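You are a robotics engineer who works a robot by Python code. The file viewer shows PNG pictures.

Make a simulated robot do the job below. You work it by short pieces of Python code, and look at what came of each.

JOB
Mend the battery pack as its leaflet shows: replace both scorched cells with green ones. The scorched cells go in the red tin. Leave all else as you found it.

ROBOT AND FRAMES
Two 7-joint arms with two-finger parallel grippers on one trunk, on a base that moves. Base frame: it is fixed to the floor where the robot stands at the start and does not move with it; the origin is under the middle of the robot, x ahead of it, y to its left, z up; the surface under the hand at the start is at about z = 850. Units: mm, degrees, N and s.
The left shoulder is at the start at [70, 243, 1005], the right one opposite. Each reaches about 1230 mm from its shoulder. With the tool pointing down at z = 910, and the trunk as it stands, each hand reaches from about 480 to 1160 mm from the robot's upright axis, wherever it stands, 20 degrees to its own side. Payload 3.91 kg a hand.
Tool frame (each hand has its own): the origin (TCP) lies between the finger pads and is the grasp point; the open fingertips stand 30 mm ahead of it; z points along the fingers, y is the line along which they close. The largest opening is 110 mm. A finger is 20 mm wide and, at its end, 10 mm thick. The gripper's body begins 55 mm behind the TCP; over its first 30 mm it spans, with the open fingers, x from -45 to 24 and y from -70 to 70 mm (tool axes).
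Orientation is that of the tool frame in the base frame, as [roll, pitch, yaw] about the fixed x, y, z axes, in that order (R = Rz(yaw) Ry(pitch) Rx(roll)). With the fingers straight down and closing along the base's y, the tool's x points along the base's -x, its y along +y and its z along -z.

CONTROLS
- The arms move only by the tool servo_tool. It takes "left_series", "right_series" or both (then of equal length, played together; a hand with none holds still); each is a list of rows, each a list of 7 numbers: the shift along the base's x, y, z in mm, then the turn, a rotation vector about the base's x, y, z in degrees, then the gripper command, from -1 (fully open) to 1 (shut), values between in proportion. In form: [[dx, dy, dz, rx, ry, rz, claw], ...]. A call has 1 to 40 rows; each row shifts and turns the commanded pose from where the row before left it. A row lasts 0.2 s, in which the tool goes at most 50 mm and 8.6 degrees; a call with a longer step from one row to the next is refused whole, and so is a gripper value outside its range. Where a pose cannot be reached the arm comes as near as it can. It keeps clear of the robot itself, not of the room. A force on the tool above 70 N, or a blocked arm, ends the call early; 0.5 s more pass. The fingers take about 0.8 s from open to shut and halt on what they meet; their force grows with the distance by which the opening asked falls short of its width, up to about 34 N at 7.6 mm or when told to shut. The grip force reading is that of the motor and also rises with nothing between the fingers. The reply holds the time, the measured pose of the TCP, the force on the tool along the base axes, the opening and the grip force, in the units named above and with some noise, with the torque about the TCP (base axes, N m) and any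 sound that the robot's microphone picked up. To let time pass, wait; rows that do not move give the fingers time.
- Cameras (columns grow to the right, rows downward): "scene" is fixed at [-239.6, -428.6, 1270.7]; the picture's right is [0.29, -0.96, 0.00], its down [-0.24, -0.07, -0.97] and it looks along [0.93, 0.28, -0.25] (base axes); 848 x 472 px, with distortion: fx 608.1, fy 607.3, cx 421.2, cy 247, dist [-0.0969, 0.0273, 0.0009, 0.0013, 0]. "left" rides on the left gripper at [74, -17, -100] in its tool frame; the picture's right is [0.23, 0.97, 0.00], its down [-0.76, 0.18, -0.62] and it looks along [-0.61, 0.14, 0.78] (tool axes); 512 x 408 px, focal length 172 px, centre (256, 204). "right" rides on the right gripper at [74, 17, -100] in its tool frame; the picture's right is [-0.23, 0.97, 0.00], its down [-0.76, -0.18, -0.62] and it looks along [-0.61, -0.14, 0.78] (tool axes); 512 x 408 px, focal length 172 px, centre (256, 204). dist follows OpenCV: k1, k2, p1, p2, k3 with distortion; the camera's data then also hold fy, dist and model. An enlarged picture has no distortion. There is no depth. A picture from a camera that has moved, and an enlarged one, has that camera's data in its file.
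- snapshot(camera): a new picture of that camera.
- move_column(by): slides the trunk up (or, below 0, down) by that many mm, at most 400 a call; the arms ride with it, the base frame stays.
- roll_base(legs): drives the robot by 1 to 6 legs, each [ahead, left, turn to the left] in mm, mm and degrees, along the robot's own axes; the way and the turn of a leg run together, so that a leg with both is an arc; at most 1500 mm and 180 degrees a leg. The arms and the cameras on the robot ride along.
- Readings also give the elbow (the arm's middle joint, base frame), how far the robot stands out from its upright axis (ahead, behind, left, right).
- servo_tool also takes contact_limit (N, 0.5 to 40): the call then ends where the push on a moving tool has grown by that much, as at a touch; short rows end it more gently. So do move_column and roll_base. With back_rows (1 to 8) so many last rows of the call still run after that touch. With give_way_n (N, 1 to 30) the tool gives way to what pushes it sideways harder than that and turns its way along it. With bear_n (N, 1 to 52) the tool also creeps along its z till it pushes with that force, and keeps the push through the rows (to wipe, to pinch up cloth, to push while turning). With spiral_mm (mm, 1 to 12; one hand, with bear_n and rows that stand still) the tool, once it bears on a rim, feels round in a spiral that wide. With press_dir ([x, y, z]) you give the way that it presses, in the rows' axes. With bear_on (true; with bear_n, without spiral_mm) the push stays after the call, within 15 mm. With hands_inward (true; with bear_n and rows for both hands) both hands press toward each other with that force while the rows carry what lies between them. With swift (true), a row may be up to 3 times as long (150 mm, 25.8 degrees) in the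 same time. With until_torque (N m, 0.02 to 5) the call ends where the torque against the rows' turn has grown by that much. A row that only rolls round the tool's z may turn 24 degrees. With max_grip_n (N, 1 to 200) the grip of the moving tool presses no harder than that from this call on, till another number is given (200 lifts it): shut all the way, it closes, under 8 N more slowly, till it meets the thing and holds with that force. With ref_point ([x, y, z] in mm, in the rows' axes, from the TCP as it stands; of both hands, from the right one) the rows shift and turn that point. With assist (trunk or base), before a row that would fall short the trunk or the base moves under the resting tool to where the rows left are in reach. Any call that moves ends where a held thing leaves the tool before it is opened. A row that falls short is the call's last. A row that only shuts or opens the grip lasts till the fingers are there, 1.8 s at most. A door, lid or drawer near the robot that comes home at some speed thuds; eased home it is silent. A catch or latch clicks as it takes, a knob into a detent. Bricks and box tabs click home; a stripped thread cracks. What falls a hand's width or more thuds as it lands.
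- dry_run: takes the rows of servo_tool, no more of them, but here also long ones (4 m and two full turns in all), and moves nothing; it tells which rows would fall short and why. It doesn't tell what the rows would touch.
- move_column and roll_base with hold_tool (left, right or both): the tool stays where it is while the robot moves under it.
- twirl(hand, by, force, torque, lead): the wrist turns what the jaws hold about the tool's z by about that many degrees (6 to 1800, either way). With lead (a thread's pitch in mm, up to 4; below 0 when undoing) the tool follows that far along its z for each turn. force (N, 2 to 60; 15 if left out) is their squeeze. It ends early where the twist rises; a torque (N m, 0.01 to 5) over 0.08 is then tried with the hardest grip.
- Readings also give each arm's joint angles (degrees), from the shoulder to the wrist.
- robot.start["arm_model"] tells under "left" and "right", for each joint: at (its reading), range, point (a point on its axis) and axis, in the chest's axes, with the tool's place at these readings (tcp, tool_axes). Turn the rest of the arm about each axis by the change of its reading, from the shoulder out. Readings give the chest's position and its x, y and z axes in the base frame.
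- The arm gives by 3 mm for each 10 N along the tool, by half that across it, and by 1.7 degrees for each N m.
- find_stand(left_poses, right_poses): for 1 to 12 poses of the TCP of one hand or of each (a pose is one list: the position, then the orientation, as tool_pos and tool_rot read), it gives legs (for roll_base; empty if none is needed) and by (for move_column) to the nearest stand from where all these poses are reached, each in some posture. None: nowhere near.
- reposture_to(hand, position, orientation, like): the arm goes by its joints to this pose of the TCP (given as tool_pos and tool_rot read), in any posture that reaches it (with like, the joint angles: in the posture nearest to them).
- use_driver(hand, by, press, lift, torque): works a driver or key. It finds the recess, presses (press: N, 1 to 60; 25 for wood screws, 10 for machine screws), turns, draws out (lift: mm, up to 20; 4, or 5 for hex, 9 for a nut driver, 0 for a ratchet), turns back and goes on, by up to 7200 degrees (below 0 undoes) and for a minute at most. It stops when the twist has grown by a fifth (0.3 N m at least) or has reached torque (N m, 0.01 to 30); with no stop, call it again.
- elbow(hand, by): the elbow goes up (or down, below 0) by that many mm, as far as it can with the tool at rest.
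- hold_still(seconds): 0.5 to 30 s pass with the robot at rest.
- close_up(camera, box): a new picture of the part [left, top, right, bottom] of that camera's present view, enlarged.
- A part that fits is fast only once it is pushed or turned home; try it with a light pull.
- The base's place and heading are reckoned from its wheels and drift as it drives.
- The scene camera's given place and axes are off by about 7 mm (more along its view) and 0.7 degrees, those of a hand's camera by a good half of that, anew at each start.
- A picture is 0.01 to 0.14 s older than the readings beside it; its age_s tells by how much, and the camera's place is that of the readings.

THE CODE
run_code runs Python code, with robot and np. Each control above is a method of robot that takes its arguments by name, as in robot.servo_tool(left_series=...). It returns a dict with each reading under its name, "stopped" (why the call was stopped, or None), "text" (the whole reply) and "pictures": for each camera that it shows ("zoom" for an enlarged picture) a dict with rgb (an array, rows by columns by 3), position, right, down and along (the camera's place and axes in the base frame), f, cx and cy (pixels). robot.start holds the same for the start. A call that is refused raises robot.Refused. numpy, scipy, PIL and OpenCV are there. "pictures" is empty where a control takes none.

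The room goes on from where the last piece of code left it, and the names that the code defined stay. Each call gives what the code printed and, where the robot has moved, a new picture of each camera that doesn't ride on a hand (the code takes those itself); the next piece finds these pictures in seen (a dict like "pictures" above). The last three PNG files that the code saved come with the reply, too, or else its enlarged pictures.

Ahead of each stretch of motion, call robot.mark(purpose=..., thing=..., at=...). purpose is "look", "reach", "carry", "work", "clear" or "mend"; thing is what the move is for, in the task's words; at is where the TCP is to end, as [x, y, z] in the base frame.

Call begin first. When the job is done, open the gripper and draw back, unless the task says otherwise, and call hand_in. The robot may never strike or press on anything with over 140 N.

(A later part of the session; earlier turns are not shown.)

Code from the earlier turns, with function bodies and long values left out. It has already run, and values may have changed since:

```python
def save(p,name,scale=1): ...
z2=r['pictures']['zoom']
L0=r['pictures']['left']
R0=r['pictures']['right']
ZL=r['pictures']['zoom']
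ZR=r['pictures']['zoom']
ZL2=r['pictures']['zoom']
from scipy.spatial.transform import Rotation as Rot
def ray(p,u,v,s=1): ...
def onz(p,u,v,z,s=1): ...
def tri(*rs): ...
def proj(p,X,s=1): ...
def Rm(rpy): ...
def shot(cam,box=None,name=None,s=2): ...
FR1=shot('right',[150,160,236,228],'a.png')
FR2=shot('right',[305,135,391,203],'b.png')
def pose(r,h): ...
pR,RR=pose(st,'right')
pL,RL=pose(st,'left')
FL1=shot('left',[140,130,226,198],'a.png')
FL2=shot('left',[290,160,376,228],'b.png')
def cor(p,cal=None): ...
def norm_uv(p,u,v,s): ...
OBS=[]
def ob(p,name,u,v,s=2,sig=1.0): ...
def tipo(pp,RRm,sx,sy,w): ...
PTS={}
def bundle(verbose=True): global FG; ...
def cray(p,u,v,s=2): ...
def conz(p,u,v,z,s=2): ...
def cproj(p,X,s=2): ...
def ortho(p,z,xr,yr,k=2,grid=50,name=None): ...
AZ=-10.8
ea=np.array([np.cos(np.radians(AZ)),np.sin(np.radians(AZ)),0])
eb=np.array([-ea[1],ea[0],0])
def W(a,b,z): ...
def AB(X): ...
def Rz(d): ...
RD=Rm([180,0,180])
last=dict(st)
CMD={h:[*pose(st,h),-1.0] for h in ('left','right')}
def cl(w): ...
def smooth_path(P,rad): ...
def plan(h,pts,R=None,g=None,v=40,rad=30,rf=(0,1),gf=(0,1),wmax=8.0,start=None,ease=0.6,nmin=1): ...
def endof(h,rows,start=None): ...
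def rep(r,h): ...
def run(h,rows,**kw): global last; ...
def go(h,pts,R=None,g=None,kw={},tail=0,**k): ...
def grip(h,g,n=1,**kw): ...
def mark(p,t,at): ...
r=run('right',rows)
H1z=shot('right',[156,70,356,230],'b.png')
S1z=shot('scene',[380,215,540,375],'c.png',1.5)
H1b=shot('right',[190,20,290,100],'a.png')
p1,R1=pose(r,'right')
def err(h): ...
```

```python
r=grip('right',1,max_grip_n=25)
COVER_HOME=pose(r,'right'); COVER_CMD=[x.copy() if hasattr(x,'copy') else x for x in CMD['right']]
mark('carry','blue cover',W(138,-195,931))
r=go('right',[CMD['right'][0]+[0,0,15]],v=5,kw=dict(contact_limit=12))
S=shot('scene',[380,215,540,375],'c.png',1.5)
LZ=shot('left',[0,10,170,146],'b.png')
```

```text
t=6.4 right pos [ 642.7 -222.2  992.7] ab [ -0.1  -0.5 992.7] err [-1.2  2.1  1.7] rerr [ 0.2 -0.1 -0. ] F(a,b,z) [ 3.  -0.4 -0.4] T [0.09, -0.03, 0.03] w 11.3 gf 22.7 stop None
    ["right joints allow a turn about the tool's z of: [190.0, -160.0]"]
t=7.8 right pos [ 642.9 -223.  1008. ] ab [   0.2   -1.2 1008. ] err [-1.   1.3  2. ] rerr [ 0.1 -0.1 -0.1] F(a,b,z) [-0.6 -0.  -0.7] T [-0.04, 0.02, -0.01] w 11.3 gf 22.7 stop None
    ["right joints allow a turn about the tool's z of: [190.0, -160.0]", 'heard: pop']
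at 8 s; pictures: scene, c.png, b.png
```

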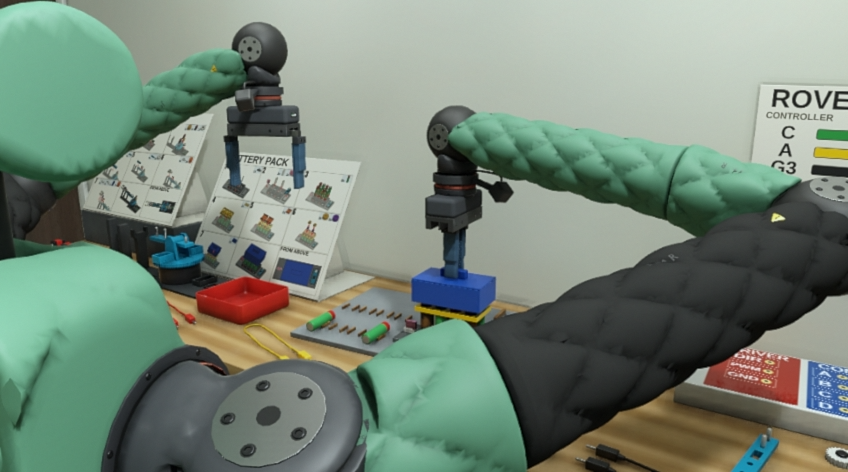

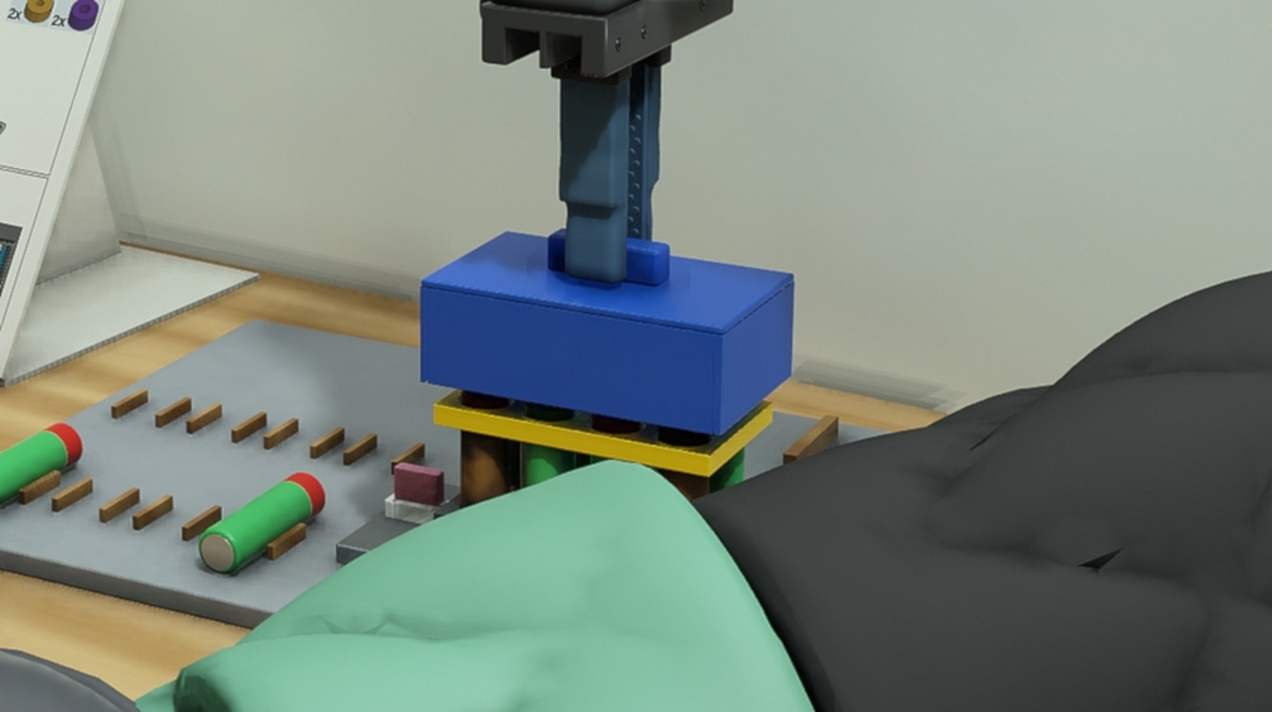

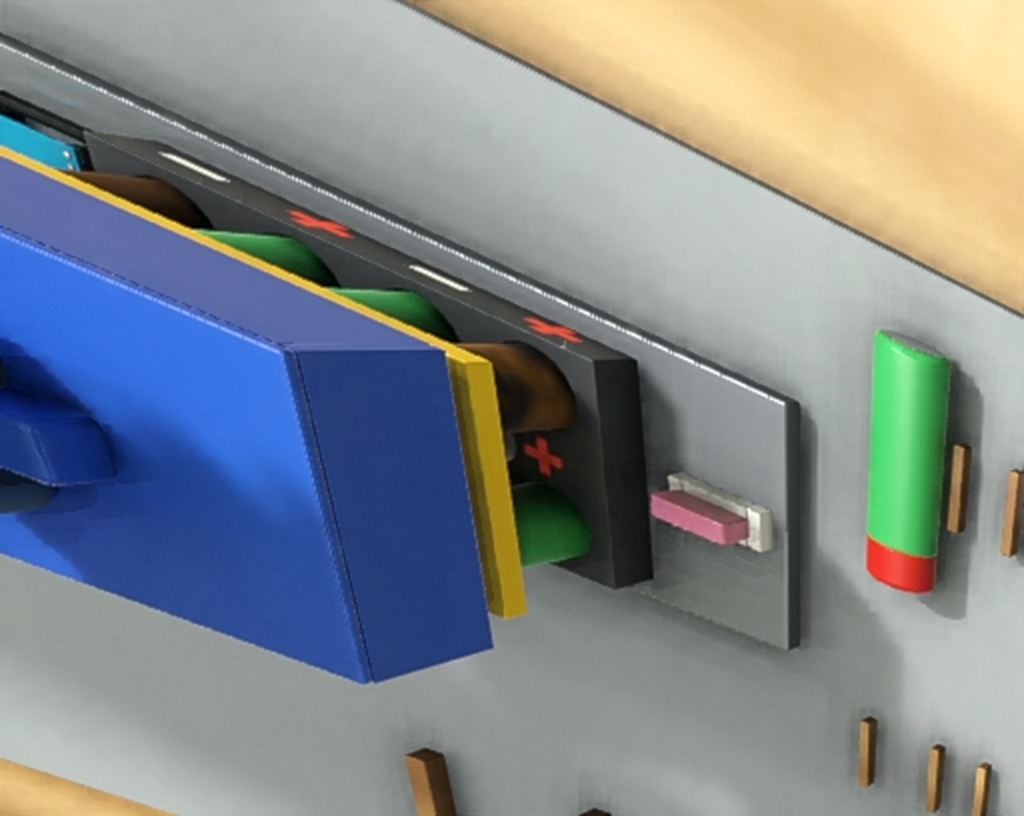

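```python
e=err('right')
r=go('right',[CMD['right'][0]+[0,0,50],W(135,-195,1050)-e,W(135,-195,938)-e],rad=[22,60],v=40)
r=go('right',[CMD['right'][0]+[0,0,-12]],v=3,ease=0,kw=dict(contact_limit=3))
H=shot('right',None,'a.png')
```

```text
t=11.1 right pos [ 738.9 -439.9  938.7] ab [ 135.2 -196.3  938.7] err [-1.1  0.   2.7] rerr [ 0.2  0.1 -0.1] F(a,b,z) [-0.7 -0.6 -0.7] T [0.02, 0.0, -0.02] w 11.3 gf 22.3 stop None
    ["right joints allow a turn about the tool's z of: [210.0, -130.0]"]
t=12.4 right pos [ 738.9 -439.8  930.8] ab [ 135.1 -196.2  930.8] err [-1.1  0.1  6.8] rerr [ 0.2  0.1 -0.1] F(a,b,z) [0.6 0.8 0.3] T [-0.06, -0.06, 0.04] w 11.3 gf 22.5 stop stopped in row 4 (right hand): the force on the tool changed by as much as was asked; the commanded pose now lies on the row's line, as far along as the tool got
    ["right joints allow a turn about the tool's z of: [210.0, -130.0]", "stopped in row 4 (right hand): the force on the tool changed by as much as was asked; the commanded pose now lies on the row's line, as far along as the tool got"]
at 12 s; pictures: scene, a.png
```

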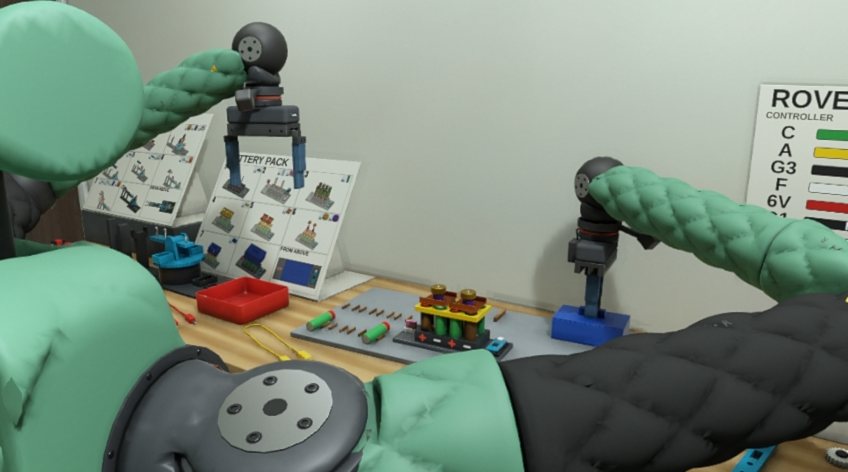

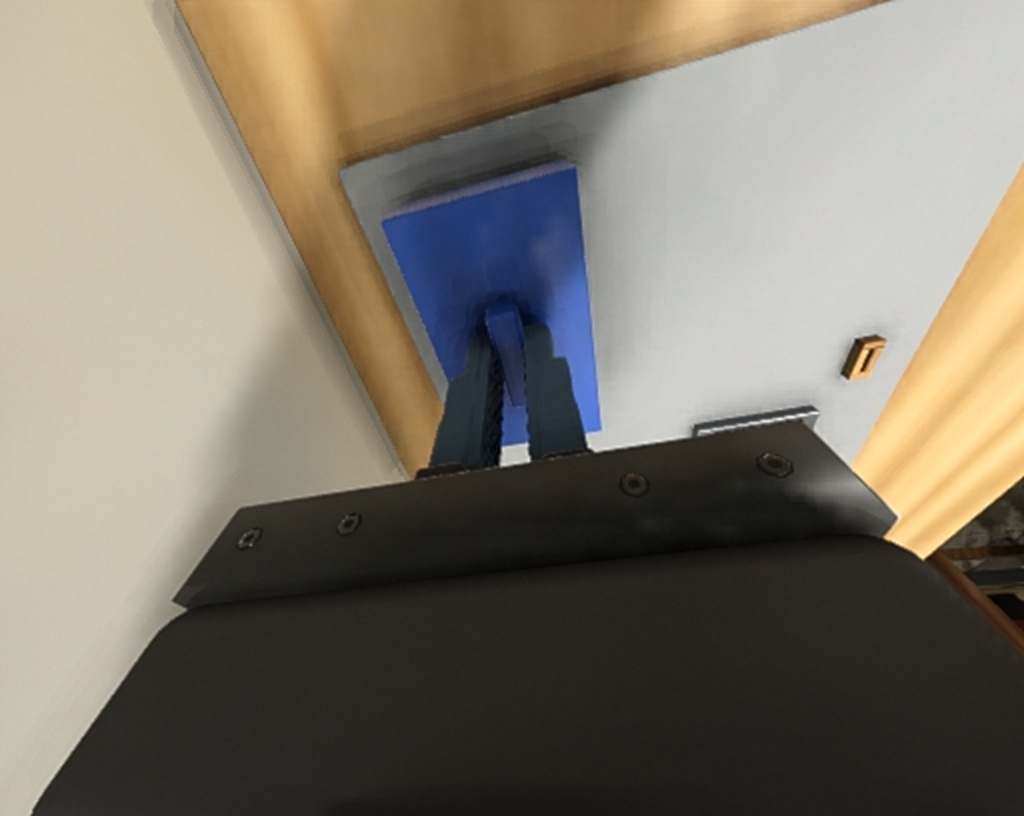

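```python
COVER_PARK=pose(r,'right')
S2=shot('scene',[385,275,527,355],'a.png',1.5)
L2=shot('left',[20,25,120,105],'b.png')
H3=shot('right',[330,150,450,246],'c.png')
H3f=H
```

```text
at 12 s; pictures: a.png, b.png, c.png
```

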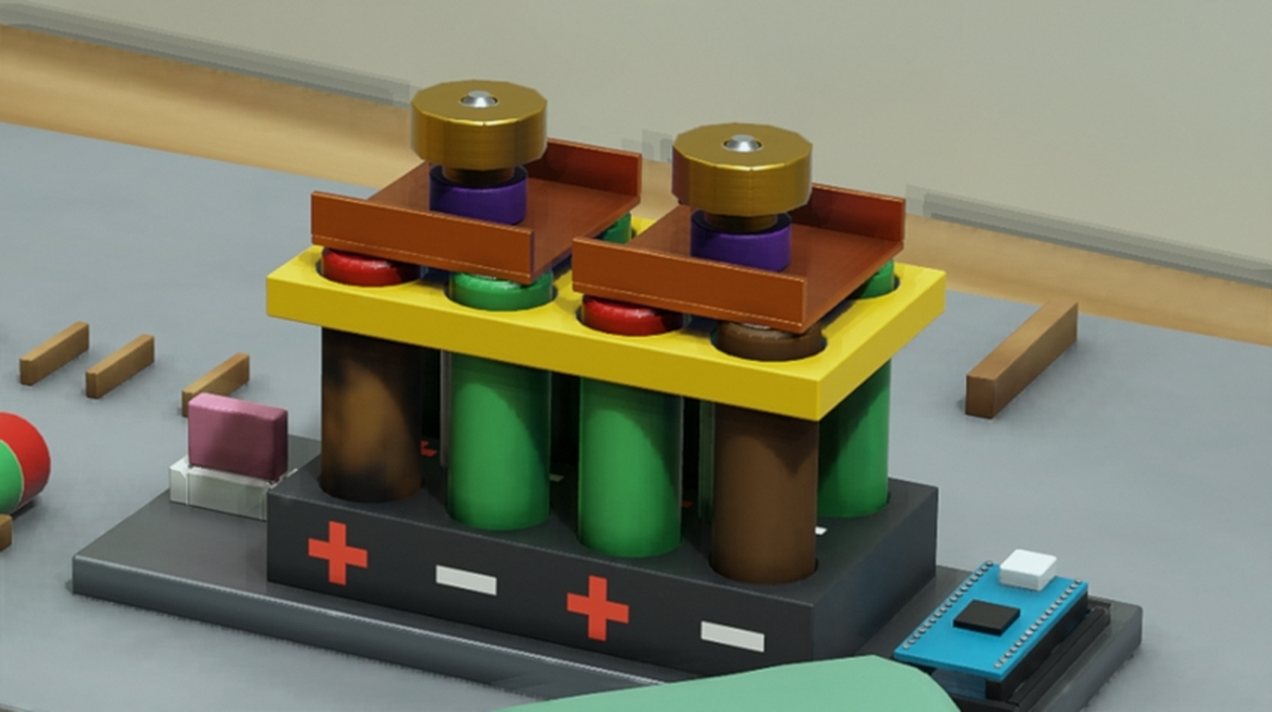

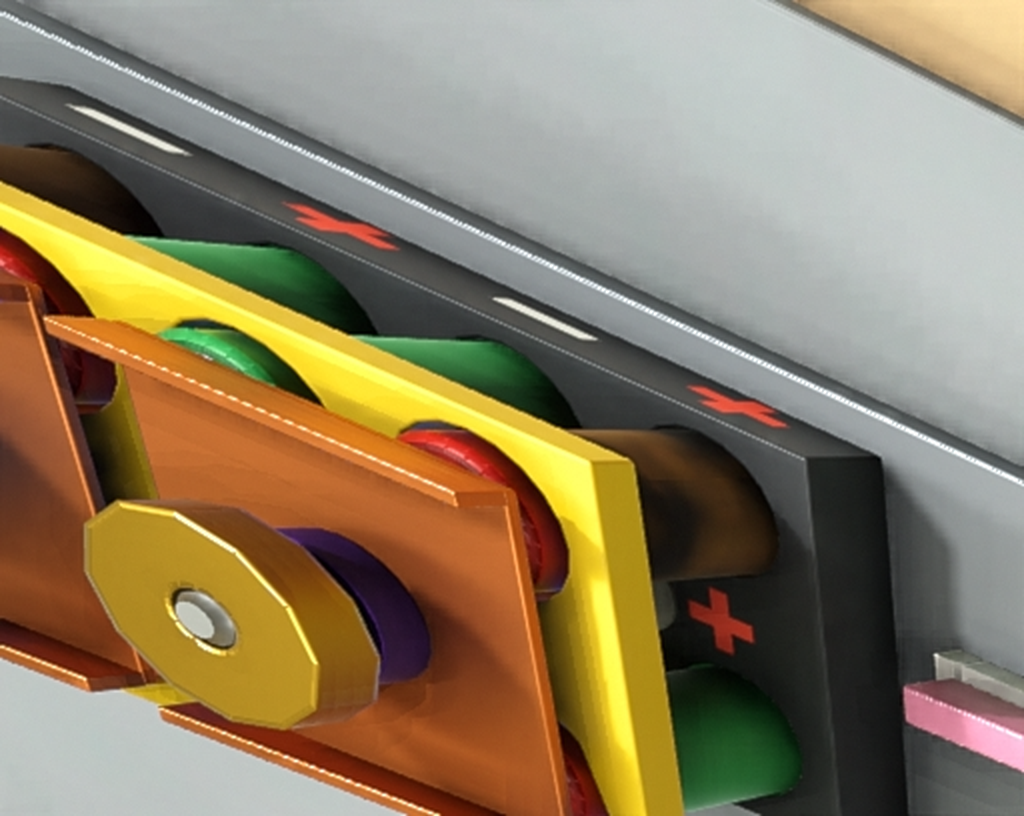

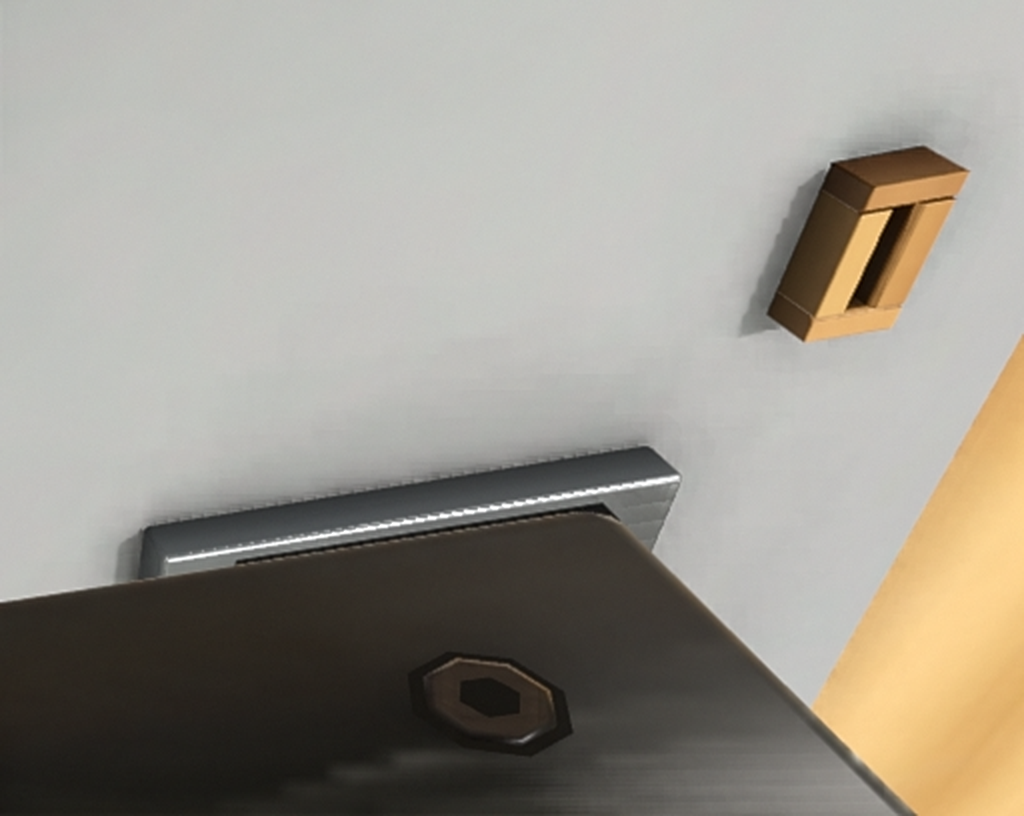

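```python
ob(H3,'bFR',681,476); ob(H3,'bBR',165,558); ob(H3f,'matBR',340,171)
ob(S2,'studL',479,96,1.5); ob(L2,'studL',195,618)
ob(S2,'yFL',267,277,1.5); ob(L2,'yFL',592,462); ob(S2,'yFLb',268,315,1.5); ob(L2,'yFLb',635,462)
ob(S2,'kFL',267,493,1.5); ob(L2,'kFL',806,459); ob(S2,'kFLb',268,581,1.5); ob(L2,'kFLb',880,458)
ob(S2,'cuLFL',311,193,1.5); ob(L2,'cuLFL',457,492); ob(S2,'cuLFR',531,232,1.5); ob(L2,'cuLFR',45,317)
ob(S2,'cuLFLb',312,236,1.5); ob(L2,'cuLFLb',514,491)
ob(S2,'chip',986,614,1.5); ob(S2,'p1',338,553,1.5); ob(L2,'p1',738,406)
bundle()
for n in PTS: print(n,AB(PTS[n]))
def ona(p,u,v,a,s=1.5):
    o,d=cray(p,u,v,s); t=(a-AB(o)[0])/(d@ea); return AB(o+t*d)
def onb(p,u,v,b,s=1.5):
    o,d=cray(p,u,v,s); t=(b-AB(o)[1])/(d@eb); return AB(o+t*d)
print('studR',ona(S2,742,141,0))
print('nut top edges',ona(S2,672,147,0),ona(S2,812,149,0),'nut bottom',ona(S2,672,193,0),ona(S2,811,195,0))
print('neck',ona(S2,706,218,0),ona(S2,778,220,0))
print('spacer top',ona(S2,691,222,0),ona(S2,791,225,0),'bot',ona(S2,691,254,0),ona(S2,790,257,0))
print('cuR',ona(S2,574,238,-23),ona(S2,804,278,-23),ona(S2,803,330,-23), ona(S2,903,199,23))
print('yellow',ona(S2,819,378,-30),ona(S2,819,420,-30),ona(S2,945,271,30))
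```

```text
{'scene': [5.99, 1.56, -12.17, -0.47, 0.19, 0.06], 'left': [1.49, -1.42, 0.84, -0.19, 0.01, -0.02], 'right': [-0.52, 2.42, 1.61, -0.04, -0.02, 0.11]} [-0.3  0.2 -0.1] rms 0.4288036330972349
bFL [-35.8  91.6 866.3]
bFR [-36.  -91.4 867. ]
cBL [ 33.5  57.9 960. ]
cFL [-33.7  57.4 959.4]
cFLb [-34.1  57.6 921.6]
cFR [-34.  -57.5 958.5]
g1 [-65.  124.7 868.8]
g2 [-64.9 239.5 868.2]
kFL [-29.5  53.8 884.8]
kFR [-29.1 -54.4 883.7]
m1 [-30.   13.1 876.1]
m2 [-30.1 -38.9 875.9]
matBL [192.1 269.7 857.7]
matBR [ 190.6 -270.1  857.2]
matFL [-82.1 269.7 859.4]
p1 [-30.1  39.2 876.4]
p2 [-30.1 -13.  876. ]
bBR [ 35.5 -91.5 867. ]
cBR [ 33.7 -57.6 960. ]
chip [ -3.2 -76.  877.1]
pcbFL [-22.2 -65.6 874.8]
pcbFR [-22.3 -86.  874.4]
cuLFL [-24.  48. 942.]
cuLFLb [-23.9  48.3 933.4]
cuLFR [-23.8   4.2 941.9]
kFLb [-29.4  53.7 867.6]
studL [ -0.1  25.7 957.1]
yFL [-29.8  53.9 926.9]
yFLb [-29.7  53.9 919.4]
studR [  0.  -25.9 956.5]
nut top edges [ -0.  -12.4 953.2] [ -0.  -39.3 957.2] nut bottom [  0.  -12.6 944.5] [  0.  -39.4 948.6]
neck [ -0.  -19.3 940.9] [  0.  -33.2 942.9]
spacer top [  0.  -16.4 939.6] [  0.  -35.7 942.3] bot [ -0.  -16.5 933.6] [  0.  -35.6 936.3]
cuR [-23.  -4. 942.] [-23.  -47.8 942.1] [-23.  -47.8 932.6] [ 23.  -47.8 941.9]
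yellow [-30.  -53.9 927.3] [-30.  -54.1 919.6] [ 30.  -53.7 926.8]
at 12 s; pictures: none, as the robot has not moved
```

```python
def run(h,rows,**kw):
    global last
    r=robot.servo_tool(**{h+'_series':rows},**kw); last=r
    CMD[h]=endof(h,rows); rep(r,h)
    CMD[h][0],CMD[h][1]=pose(r,h)
    return r
def rep(r,h):
    p,R=pose(r,h); e=np.degrees(Rot.from_matrix(R@CMD[h][1].T).as_rotvec()); f=np.array(r[h+'_force'])
    print(f"t={r['time']} {h} abz",np.round(AB(p),1),'err(abz)',AB(p)-AB(CMD[h][0]),'rpy',r[h+'_tool_rot'],'rerr',e,'F(a,b,z)',np.array([f@ea,f@eb,f[2]]),'T',r[h+'_ft_torque'],'w',r[h+'_width'],'gf',r[h+'_grasp_force'])
    ex=[l for l in r['text'].split('\n') if not l.startswith(('left_','right_','time','trunk','robot x','stands','chest','right joints','left joints'))]
    if ex: print('   ',ex)
def sync(r,h):
    global last
    last=r; rep(r,h); CMD[h][0],CMD[h][1]=pose(r,h); CMD[h][2]=cl(r[h+'_width'])
def still(g,n=1): return [[0,0,0,0,0,0,g]]*n
def up(h,d): return CMD[h][0]+np.array([0,0,d])
RB=Rz(AZ)@RD
CMD['right'][0],CMD['right'][1]=pose(last,'right')
mark('clear','blue cover',up('right',30))
grip('right',cl(36))
mark('reach','right brass nut',W(0,-26,976))
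r=go('right',[up('right',85),W(0,-26,1025),W(0,-26,998)],RB,cl(36),rad=[50,25],rf=(0.2,0.9))
N1=shot('right',[186,100,326,212],'a.png')
N1s=shot('scene',[385,255,527,335],'b.png',1.5)
```

```text
t=13.1 right abz [ 135.5 -194.3  931.1] err(abz) [0.4 1.9 0.3] rpy [179.9, 0.3, -100.9] rerr [ 0.1 -0.   0. ] F(a,b,z) [-0.6 -0.5  0. ] T [-0.01, 0.0, 0.01] w 36.1 gf 0.0
t=17.6 right abz [ -0.2 -26.1 997.9] err(abz) [-0.2 -0.1 -0.1] rpy [-180.0, -0.4, 169.3] rerr [0.1 0.4 0.1] F(a,b,z) [-0.   0.2  0.6] T [0.04, -0.02, -0.01] w 36.1 gf 0.0
at 18 s; pictures: scene, a.png, b.png
```

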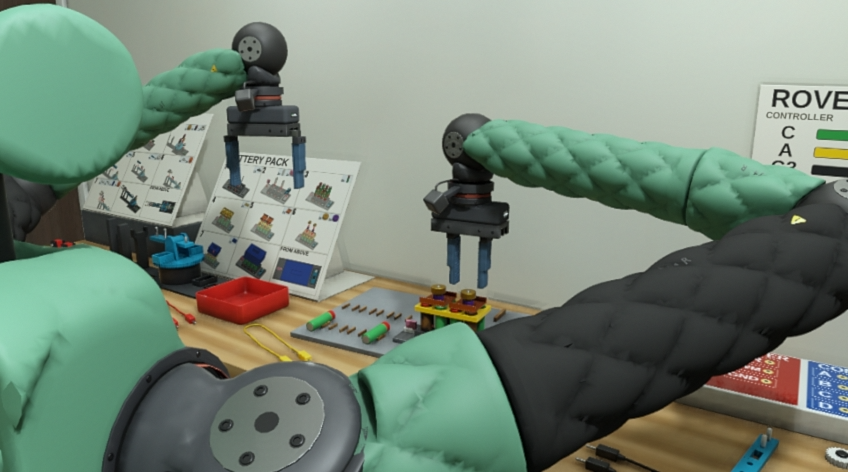

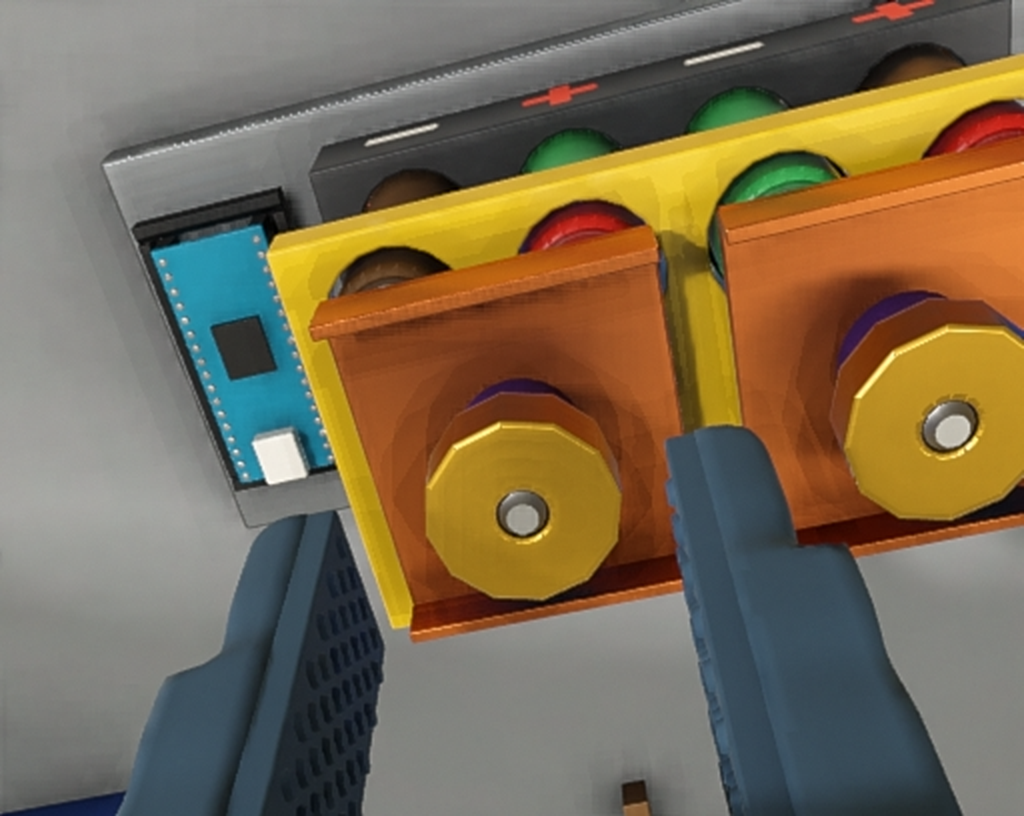

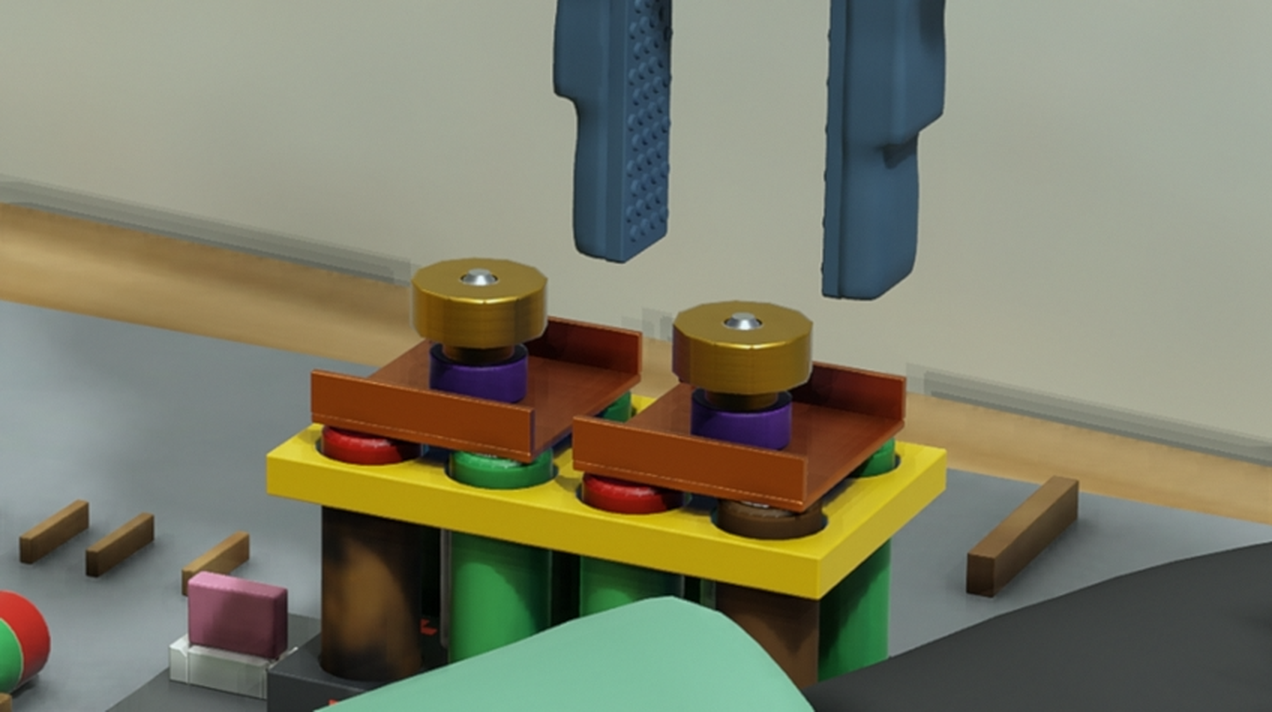

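```python
p2_,R2_=pose(r,'right')
ob(N1,'studL',951,432); ob(N1,'studR',521,518); ob(S2,'studR',742,141,1.5)
ob(N1,'chip',243,347); ob(N1,'bFR',103,163); ob(N1,'bBR',245,528); ob(N1,'p1',893,11); ob(N1,'m1',723,54); ob(N1,'p2',560,95); ob(N1,'m2',402,135)
ob(N1,'kFR',310,172); ob(N1,'yFR',268,252); ob(S2,'yFR',819,378,1.5); ob(N1,'yBR',393,629); ob(S2,'yBR',945,271,1.5)
ob(N1,'cuRFR',309,331); ob(S2,'cuRFR',804,278,1.5); ob(N1,'cuRFL',657,251); ob(S2,'cuRFL',574,238,1.5); ob(N1,'cuLFR',724,234)
ob(N1,'cuRBR',411,642); ob(S2,'cuRBR',905,199,1.5); ob(S2,'kFR',811,603,1.5)
ob(N1,tipo(p2_,R2_,1,-1,36),336,511); ob(N1,tipo(p2_,R2_,-1,-1,36),384,648); ob(N1,tipo(p2_,R2_,1,1,36),667,439)
ob(N1s,tipo(p2_,R2_,1,1,36),622,262,1.5); ob(N1s,tipo(p2_,R2_,-1,1,36),667,236,1.5); ob(N1s,tipo(p2_,R2_,1,-1,36),824,297,1.5)
bundle()
for n in ('studL','studR','yFL','yFR','yBR','cuRFR','cuRFL','cuRBR','cuLFL','cuLFR','kFL','kFR','bFL','bFR','bBR'): print(n,AB(PTS[n]))
print(AB(conz(N1,521,518,956.8)),AB(conz(N1,951,432,956.8)))
```

```text
{'scene': [5.62, 2.69, -12.52, -0.38, 0.21, 0.04], 'left': [1.24, -1.28, 0.65, -0.19, 0.11, -0.09], 'right': [-0.79, 2.28, 1.33, -0.11, 0.02, 0.13]} [-0.3  0.3 -0.1] rms 0.4561971535464704
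studL [  0.6  26.2 957.8]
studR [  0.8 -26.3 956.9]
yFL [-29.4  54.1 927.1]
yFR [-29.8 -53.5 927.4]
yBR [ 30.4 -54.  927.4]
cuRFR [-23.2 -48.  942.7]
cuRFL [-22.9  -4.  942.3]
cuRBR [ 24.4 -48.3 942.3]
cuLFL [-23.6  48.2 942.3]
cuLFR [-23.    4.2 942. ]
kFL [-29.1  54.1 885.1]
kFR [-29.1 -53.7 884.1]
bFL [-35.5  91.9 866.6]
bFR [-35.8 -91.3 867.3]
bBR [ 35.5 -91.5 867.4]
[  0.9 -26.3 956.8] [  1.4  26.5 956.8]
at 18 s; pictures: none, as the robot has not moved
```

```python
SR=(0.6,-26.1); SL=(0.7,26.1)
r=go('right',[W(*SR,976.5)],RB,v=12,tail=1)
mark('work','right brass nut',W(*SR,988))
r=robot.twirl(hand='right',by=-360,force=15,lead=-1.0); sync(r,'right')
N2s=shot('scene',[385,255,527,335],'b.png',1.5)
N2=shot('right',[186,100,326,212],'a.png')
```

```text
t=18.4 right abz [  0.6 -27.4 976.2] err(abz) [ 0.  -1.3 -0.3] rpy [179.7, 0.1, 169.0] rerr [ 0.3 -0.2 -0.2] F(a,b,z) [ 1.  -0.3 -0.3] T [0.0, 0.01, 0.02] w 36.1 gf 0.2
t=41.7 right abz [ -0.1 -27.9 978.1] err(abz) [-0.7 -0.5  1.9] rpy [-179.9, 0.2, -10.9] rerr [  -0.     0.6 -179.9] F(a,b,z) [ 0.5 -0.   0.2] T [-0.02, -0.02, -0.02] w 38.1 gf 0.0
    ['fingers rolled: -360.0', 'strokes: 3']
at 42 s; pictures: scene, b.png, a.png
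```

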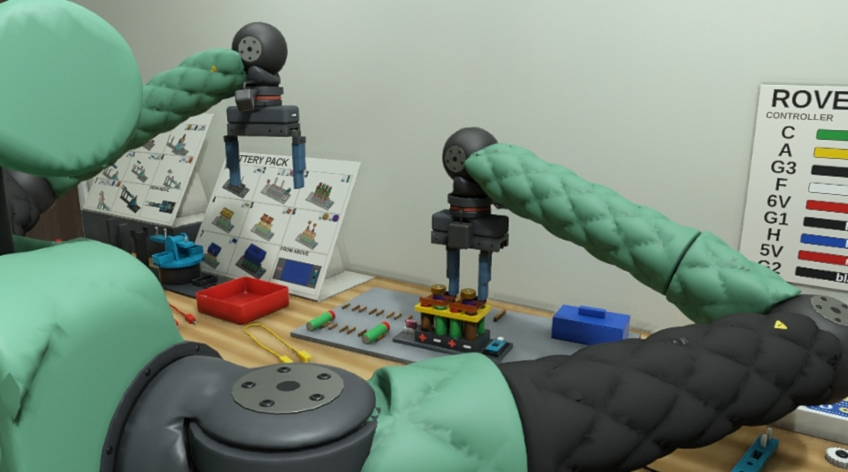

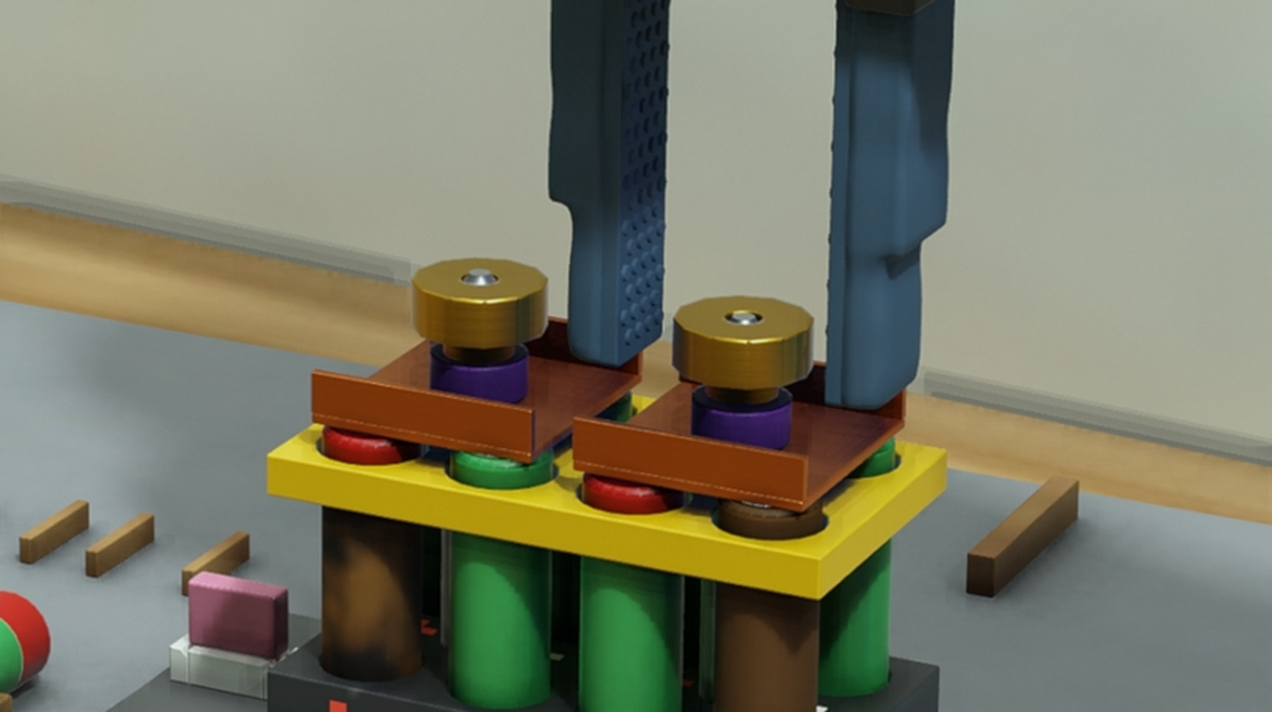

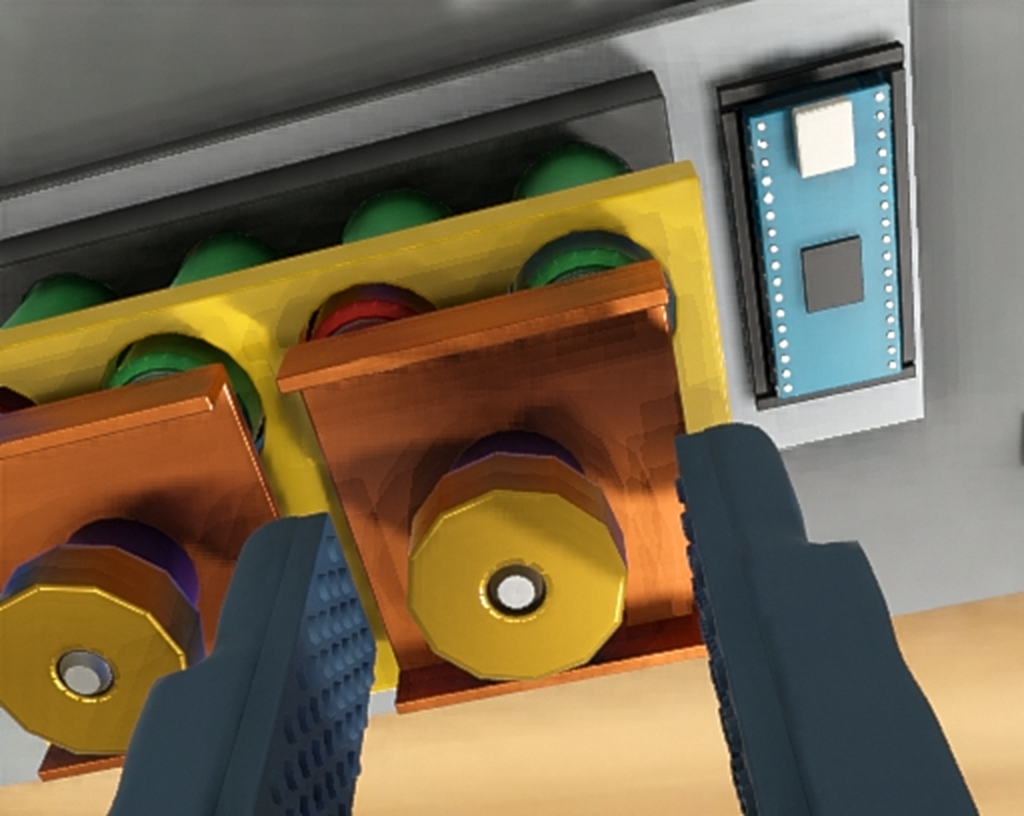

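```python
p3_,R3_=pose(r,'right')
ob(N2,'studL',86,680); ob(N2,'studR',515,592); ob(N2,'chip',833,274); ob(N2,'bFR',924,418); ob(N2,'yBR',699,180); ob(N2,'cuRBR',668,289); ob(N2,'cuRFL',397,713)
ob(N2,tipo(p3_,R3_,1,-1,38),328,513); ob(N2,tipo(p3_,R3_,-1,-1,38),375,648); ob(N2,tipo(p3_,R3_,1,1,38),677,437)
ob(N2s,tipo(p3_,R3_,-1,-1,38),618,365,1.5); ob(N2s,tipo(p3_,R3_,-1,1,38),828,403,1.5)
bundle()
for n in ('studL','studR','yFL','yFR','yBR','cuRFR','cuRFL','cuRBR','cuLFL','cuLFR','kFL','kFR','bFL','bFR','bBR'): print(n,AB(PTS[n]))
print(AB(conz(N1,521,518,956.8)),AB(conz(N1,951,432,956.8)))
print(AB(conz(N2,515,592,956.8)),AB(conz(N2,86,680,956.8)))
print(r['text'])
for P_,(pp,RRm) in ((N1,(p2_,R2_)),(N2,(p3_,R3_)),(H1z,(p1,R1)),(H3,COVER_PARK)): print(RRm.T@(P_['position']-pp))
```

```text
{'scene': [5.25, 2.54, -12.85, -0.39, 0.23, 0.04], 'left': [1.15, -1.43, 0.36, -0.25, 0.13, -0.05], 'right': [-0.27, 2.0, 1.07, -0.18, -0.04, 0.08]} [-0.3  0.4 -0.1] rms 0.5808036237601054
big right tip [ 2.7 -0.5]
big right tip [ 3.2 -0.1]
big right tip [ 3.2 -0.6]
studL [  0.3  26.5 958. ]
studR [  0.2 -25.5 958. ]
yFL [-29.5  54.2 927.1]
yFR [-29.8 -53.3 927.3]
yBR [ 29.9 -53.6 928.1]
cuRFR [-23.3 -47.7 942.6]
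cuRFL [-23.2  -3.6 943.2]
cuRBR [ 23.9 -47.8 942.9]
cuLFL [-23.7  48.4 942.2]
cuLFR [-23.2   4.5 942.1]
kFL [-29.1  54.2 884.9]
kFR [-29.1 -53.5 884. ]
bFL [-35.5  91.9 866.3]
bFR [-35.9 -91.4 867.2]
bBR [ 35.3 -91.5 867.5]
[  0.8 -25.9 956.8] [  1.3  26.9 956.8]
[ -0.5 -25.1 956.8] [ -0.5  27.1 956.8]
time: 41.7
left_tool_pos: [634.3, 98.2, 1137.3]
left_tool_rot: [179.9, -0.1, -179.9]
left_force: [-0.4, -0.3, -0.2]
left_mean force: [-0.15, 0.04, 0.0]
left_ft_torque: [0.02, 0.05, 0.0]
left_width: 109.9
left_grasp_force: 0.1
left_joint angles: [100.9, 36.2, -65.6, 110.3, -69.8, 115.0, -99.5]
left_elbow: [513.6, 533.7, 1112.0]
right_tool_pos: [637.6, -249.2, 978.1]
right_tool_rot: [-179.9, 0.2, -10.9]
right_force: [0.5, -0.1, 0.2]
right_mean force: [0.2, 0.44, -0.31]
right_ft_torque: [-0.02, -0.02, -0.02]
right_width: 38.1
right_grasp_force: 0.0
right_joint angles: [88.1, 55.1, -67.7, 120.5, 99.5, -108.1, -102.3]
right_elbow: [405.5, -666.1, 1013.6]
trunk travel left (down, up): [-450.0, 490.0]
robot x, y, heading: [1.1, -2.8, -0.2]
stands out: [734.0, 270.0, 624.0, 757.0]
chest position: [8.5, -1.7, 1007.9]
chest axes: [[1.0, 0.0, -0.0093], [0.0, 1.0, 0.0012], [0.0093, -0.0012, 1.0]]
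fingers rolled: -360.0
strokes: 3
[  74.2   16.9 -100.7]
[  73.5   14.8 -100. ]
[  73.4   16.6 -100.3]
[  72.3   17.8 -100.1]
at 42 s; pictures: none, as the robot has not moved
```

```python
CAMT={'right':(np.array([74,17,-100.]),None),'left':(np.array([74,-17,-100.]),None)}
def axes(p):
    A=np.array([p['right'],p['down'],p['along']],float).T; U,_,Vt=np.linalg.svd(A); return U@Vt
np.set_printoptions(precision=4)
for P_,(pp,RRm) in ((R0,(pR,RR)),(N1,(p2_,R2_)),(N2,(p3_,R3_)),(H1z,(p1,R1)),(H3,COVER_PARK)): print(Rot.from_matrix(RRm.T@axes(P_)).as_rotvec(degrees=True))
print('L',Rot.from_matrix(RL.T@axes(L0)).as_rotvec(degrees=True))
np.set_printoptions(precision=1)
print(N2['position'])
for i in range(2):
    r=robot.hold_still(seconds=0.5); rep(r,'right'); q=shot('right'); pp,RRm=pose(r,'right'); print(q['position'],RRm.T@(q['position']-pp))
```

```text
[-27.3979 -34.4787  98.8719]
[-27.4076 -34.4849  98.6982]
[-27.3452 -34.6185  98.8816]
[-27.3284 -34.68    98.7264]
[-27.379  -34.4703  98.6293]
L [-32.5099 -25.8794  73.7654]
[ 707.3 -277.9 1077.8]
t=42.2 right abz [ -0.  -27.8 978.1] err(abz) [0.1 0.1 0. ] rpy [-179.9, 0.2, -10.9] rerr [0. 0. 0.] F(a,b,z) [-0.1  0.2  0.2] T [-0.01, -0.01, 0.01] w 38.1 gf 0.0
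[ 707.4 -277.9 1077.8] [  73.5   14.9 -100. ]
t=42.8 right abz [ -0.  -27.8 978.1] err(abz) [0.1 0.1 0. ] rpy [-179.9, 0.2, -10.9] rerr [0. 0. 0.] F(a,b,z) [ 0.2 -0.1  1.6] T [-0.01, -0.04, 0.01] w 38.1 gf 0.1
[ 707.4 -277.8 1077.7] [ 73.5  14.8 -99.9]
at 43 s; pictures: scene
```

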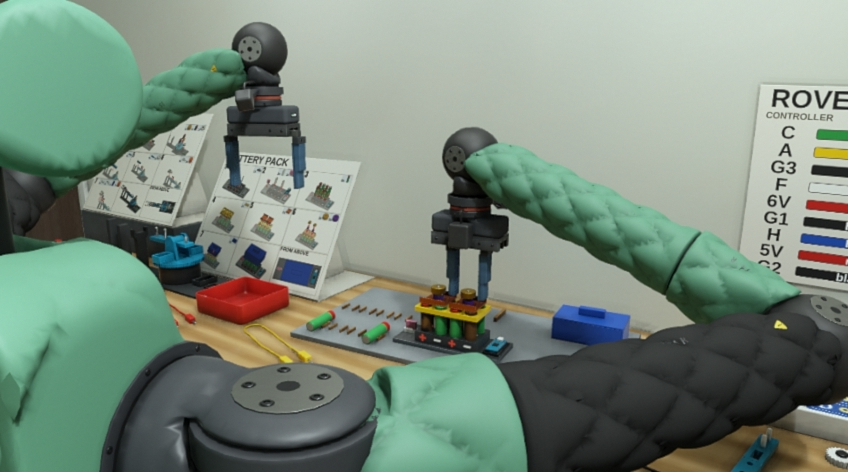

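```python
QC={'right':Rot.from_rotvec([-27.37,-34.55,98.76],degrees=True).as_matrix()}
M=np.diag([1,-1,1.]); Qr=QC['right']; QC['left']=M@Qr@np.diag([-1,1,1.])
print(np.round(QC['left'].T,3), np.round((RL.T@axes(L0)).T,3))
def tool_from_cam(p):
    h=p['cam']; R=axes(p)@QC[h].T
    return np.array(p['position'])-R@CAMT[h][0], R
pairs=[(pR,R0),(pL,L0),(p1,H1z),(p2_,N1),(p3_,N2)]
OBS_read=list(OBS)
for pp,P_ in pairs: print(AB(tool_from_cam(P_)[0])-AB(pp))
def conv(o):
    if isinstance(o[1],str): return o
    for pp,P_ in pairs:
        if o[1][1] is pp: return (o[0],('tip',*tool_from_cam(P_),*o[1][3:]),o[2],o[3])
OBS[:]=[conv(o) for o in OBS_read]
bundle()
OBS_cam=list(OBS)
# alternative: camera poses from TCP readings
grp=[((pR,RR),[R0,ZR,FR1,FR2]),((pL,RL),[L0,ZL,ZL2,FL1,FL2,L2]),((p1,R1),[H1z,H1b]),((p2_,R2_),[N1]),((p3_,R3_),[N2]),(COVER_PARK,[H3,H3f])]
alt={}
for (pp,RRm),ps in grp:
    for P_ in ps:
        q=dict(P_); q['position']=pp+RRm@CAMT[P_['cam']][0]; q['right'],q['down'],q['along']=(RRm@QC[P_['cam']]).T; alt[id(P_)]=q
OBS[:]=[(alt.get(id(o[0]),o[0]),*o[1:]) for o in OBS_read]
bundle()
OBS[:]=OBS_cam; bundle()
for n in ('studL','studR','yFL','yFR','yBR','cuRFR','cuRFL','cuRBR','cuLFL','cuLFR','kFL','kFR','bFL','bFR','bBR'): print(n,AB(PTS[n]))
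```

```text
[[ 0.2  1.  -0. ]
 [-0.8  0.2 -0.6]
 [-0.6  0.1  0.8]] [[ 0.2  1.   0. ]
 [-0.8  0.2 -0.6]
 [-0.6  0.1  0.8]]
[-0.   1.  -0.5]
[ 2.4 -1.   0.9]
[0.6 0.7 0.3]
[-0.2  0.1  0.7]
[-0.5  2.4  0. ]
{'scene': [2.92, 2.46, -9.65, -0.37, 0.39, 0.2], 'left': [-0.96, 0.72, 1.07, -0.07, 0.16, 0.24], 'right': [-0.41, 2.39, 0.91, -0.15, -0.0, 0.12]} [-0.3  0.3  0.1] rms 0.44112916873469304
big right kFR [2.2 0.6]
{'scene': [3.6, 4.53, -14.53, -0.28, 0.35, -0.09], 'left': [-0.5, 0.37, 0.53, -0.25, 0.03, -0.08], 'right': [-1.12, 2.03, -0.18, -0.36, -0.01, -0.07]} [-0.2  0.6  0.1] rms 0.5505270545734247
big right tip [2.1 0.1]
big right bFR [2.2 0. ]
big scene kFR [0.1 2.1]
big right kFR [2.  0.6]
{'scene': [2.92, 2.46, -9.65, -0.37, 0.39, 0.2], 'left': [-0.96, 0.72, 1.07, -0.07, 0.16, 0.24], 'right': [-0.41, 2.39, 0.91, -0.15, -0.0, 0.12]} [-0.3  0.3  0.1] rms 0.4411291724360076
big right kFR [2.2 0.6]
studL [  0.4  26.4 958.6]
studR [  0.2 -25.5 958.5]
yFL [-29.2  54.1 927.9]
yFR [-29.8 -53.2 927.9]
yBR [ 29.8 -53.5 928.7]
cuRFR [-23.3 -47.7 943.1]
cuRFL [-23.2  -3.6 943.7]
cuRBR [ 23.9 -47.7 943.5]
cuLFL [-23.4  48.2 943. ]
cuLFR [-23.1   4.5 942.7]
kFL [-29.1  54.1 885.8]
kFR [-29.2 -53.3 884.7]
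bFL [-35.4  91.8 867.4]
bFR [-36.  -91.3 867.8]
bBR [ 35.3 -91.4 867.9]
at 43 s; pictures: none, as the robot has not moved
```

```python
import time
def true_pose(h):
    q=shot(h); LASTPIC[h]=q; return tool_from_cam(q)
LASTPIC={}
def rep(r,h):
    p,R=true_pose(h); pr=pose(r,h)[0]; e=np.degrees(Rot.from_matrix(R@CMD[h][1].T).as_rotvec()); f=np.array(r.get(h+'_mean force',r[h+'_force']))
    print(f"t={r['time']} {h} abz",np.round(AB(p),1),'err',AB(p)-AB(CMD[h][0]),'read-true',AB(pr)-AB(p),'rpy',r[h+'_tool_rot'],'rerr',e,'F',np.array([f@ea,f@eb,f[2]]),'T',r[h+'_ft_torque'],'w',r[h+'_width'],'gf',r[h+'_grasp_force'])
    ex=[l for l in r['text'].split('\n') if not l.startswith(('left_','right_','time','trunk','robot x','stands','chest','right joints','left joints'))]
    if ex: print('   ',ex)
    CMD[h][0],CMD[h][1]=p,R
def run(h,rows,**kw):
    global last
    r=robot.servo_tool(**{h+'_series':rows},**kw); last=r
    CMD[h]=endof(h,rows); rep(r,h); return r
def sync(r,h):
    global last
    last=r; rep(r,h); CMD[h][2]=cl(r[h+'_width'])
t0=time.time()
r=robot.twirl(hand='right',by=-1800,force=15,lead=-1.0); sync(r,'right')
print(time.time()-t0)
N3s=shot('scene',[385,255,527,335],'b.png',1.5)
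N3=shot('right',[186,100,326,212],'a.png')
```

```text
t=112.2 right abz [ -0.6 -26.2 980.2] err [-0.5  1.7  2.1] read-true [ 1.  -2.4  0.5] rpy [-180.0, -0.4, 39.2] rerr [ 0.1 -0.6 50.2] F [ 0.2  0.6 -0.4] T [0.02, -0.02, 0.01] w 38.1 gf 0.0
    ['fingers rolled: -950.0', 'strokes: 6']
167.2924747467041
at 112 s; pictures: scene, b.png, a.png
```

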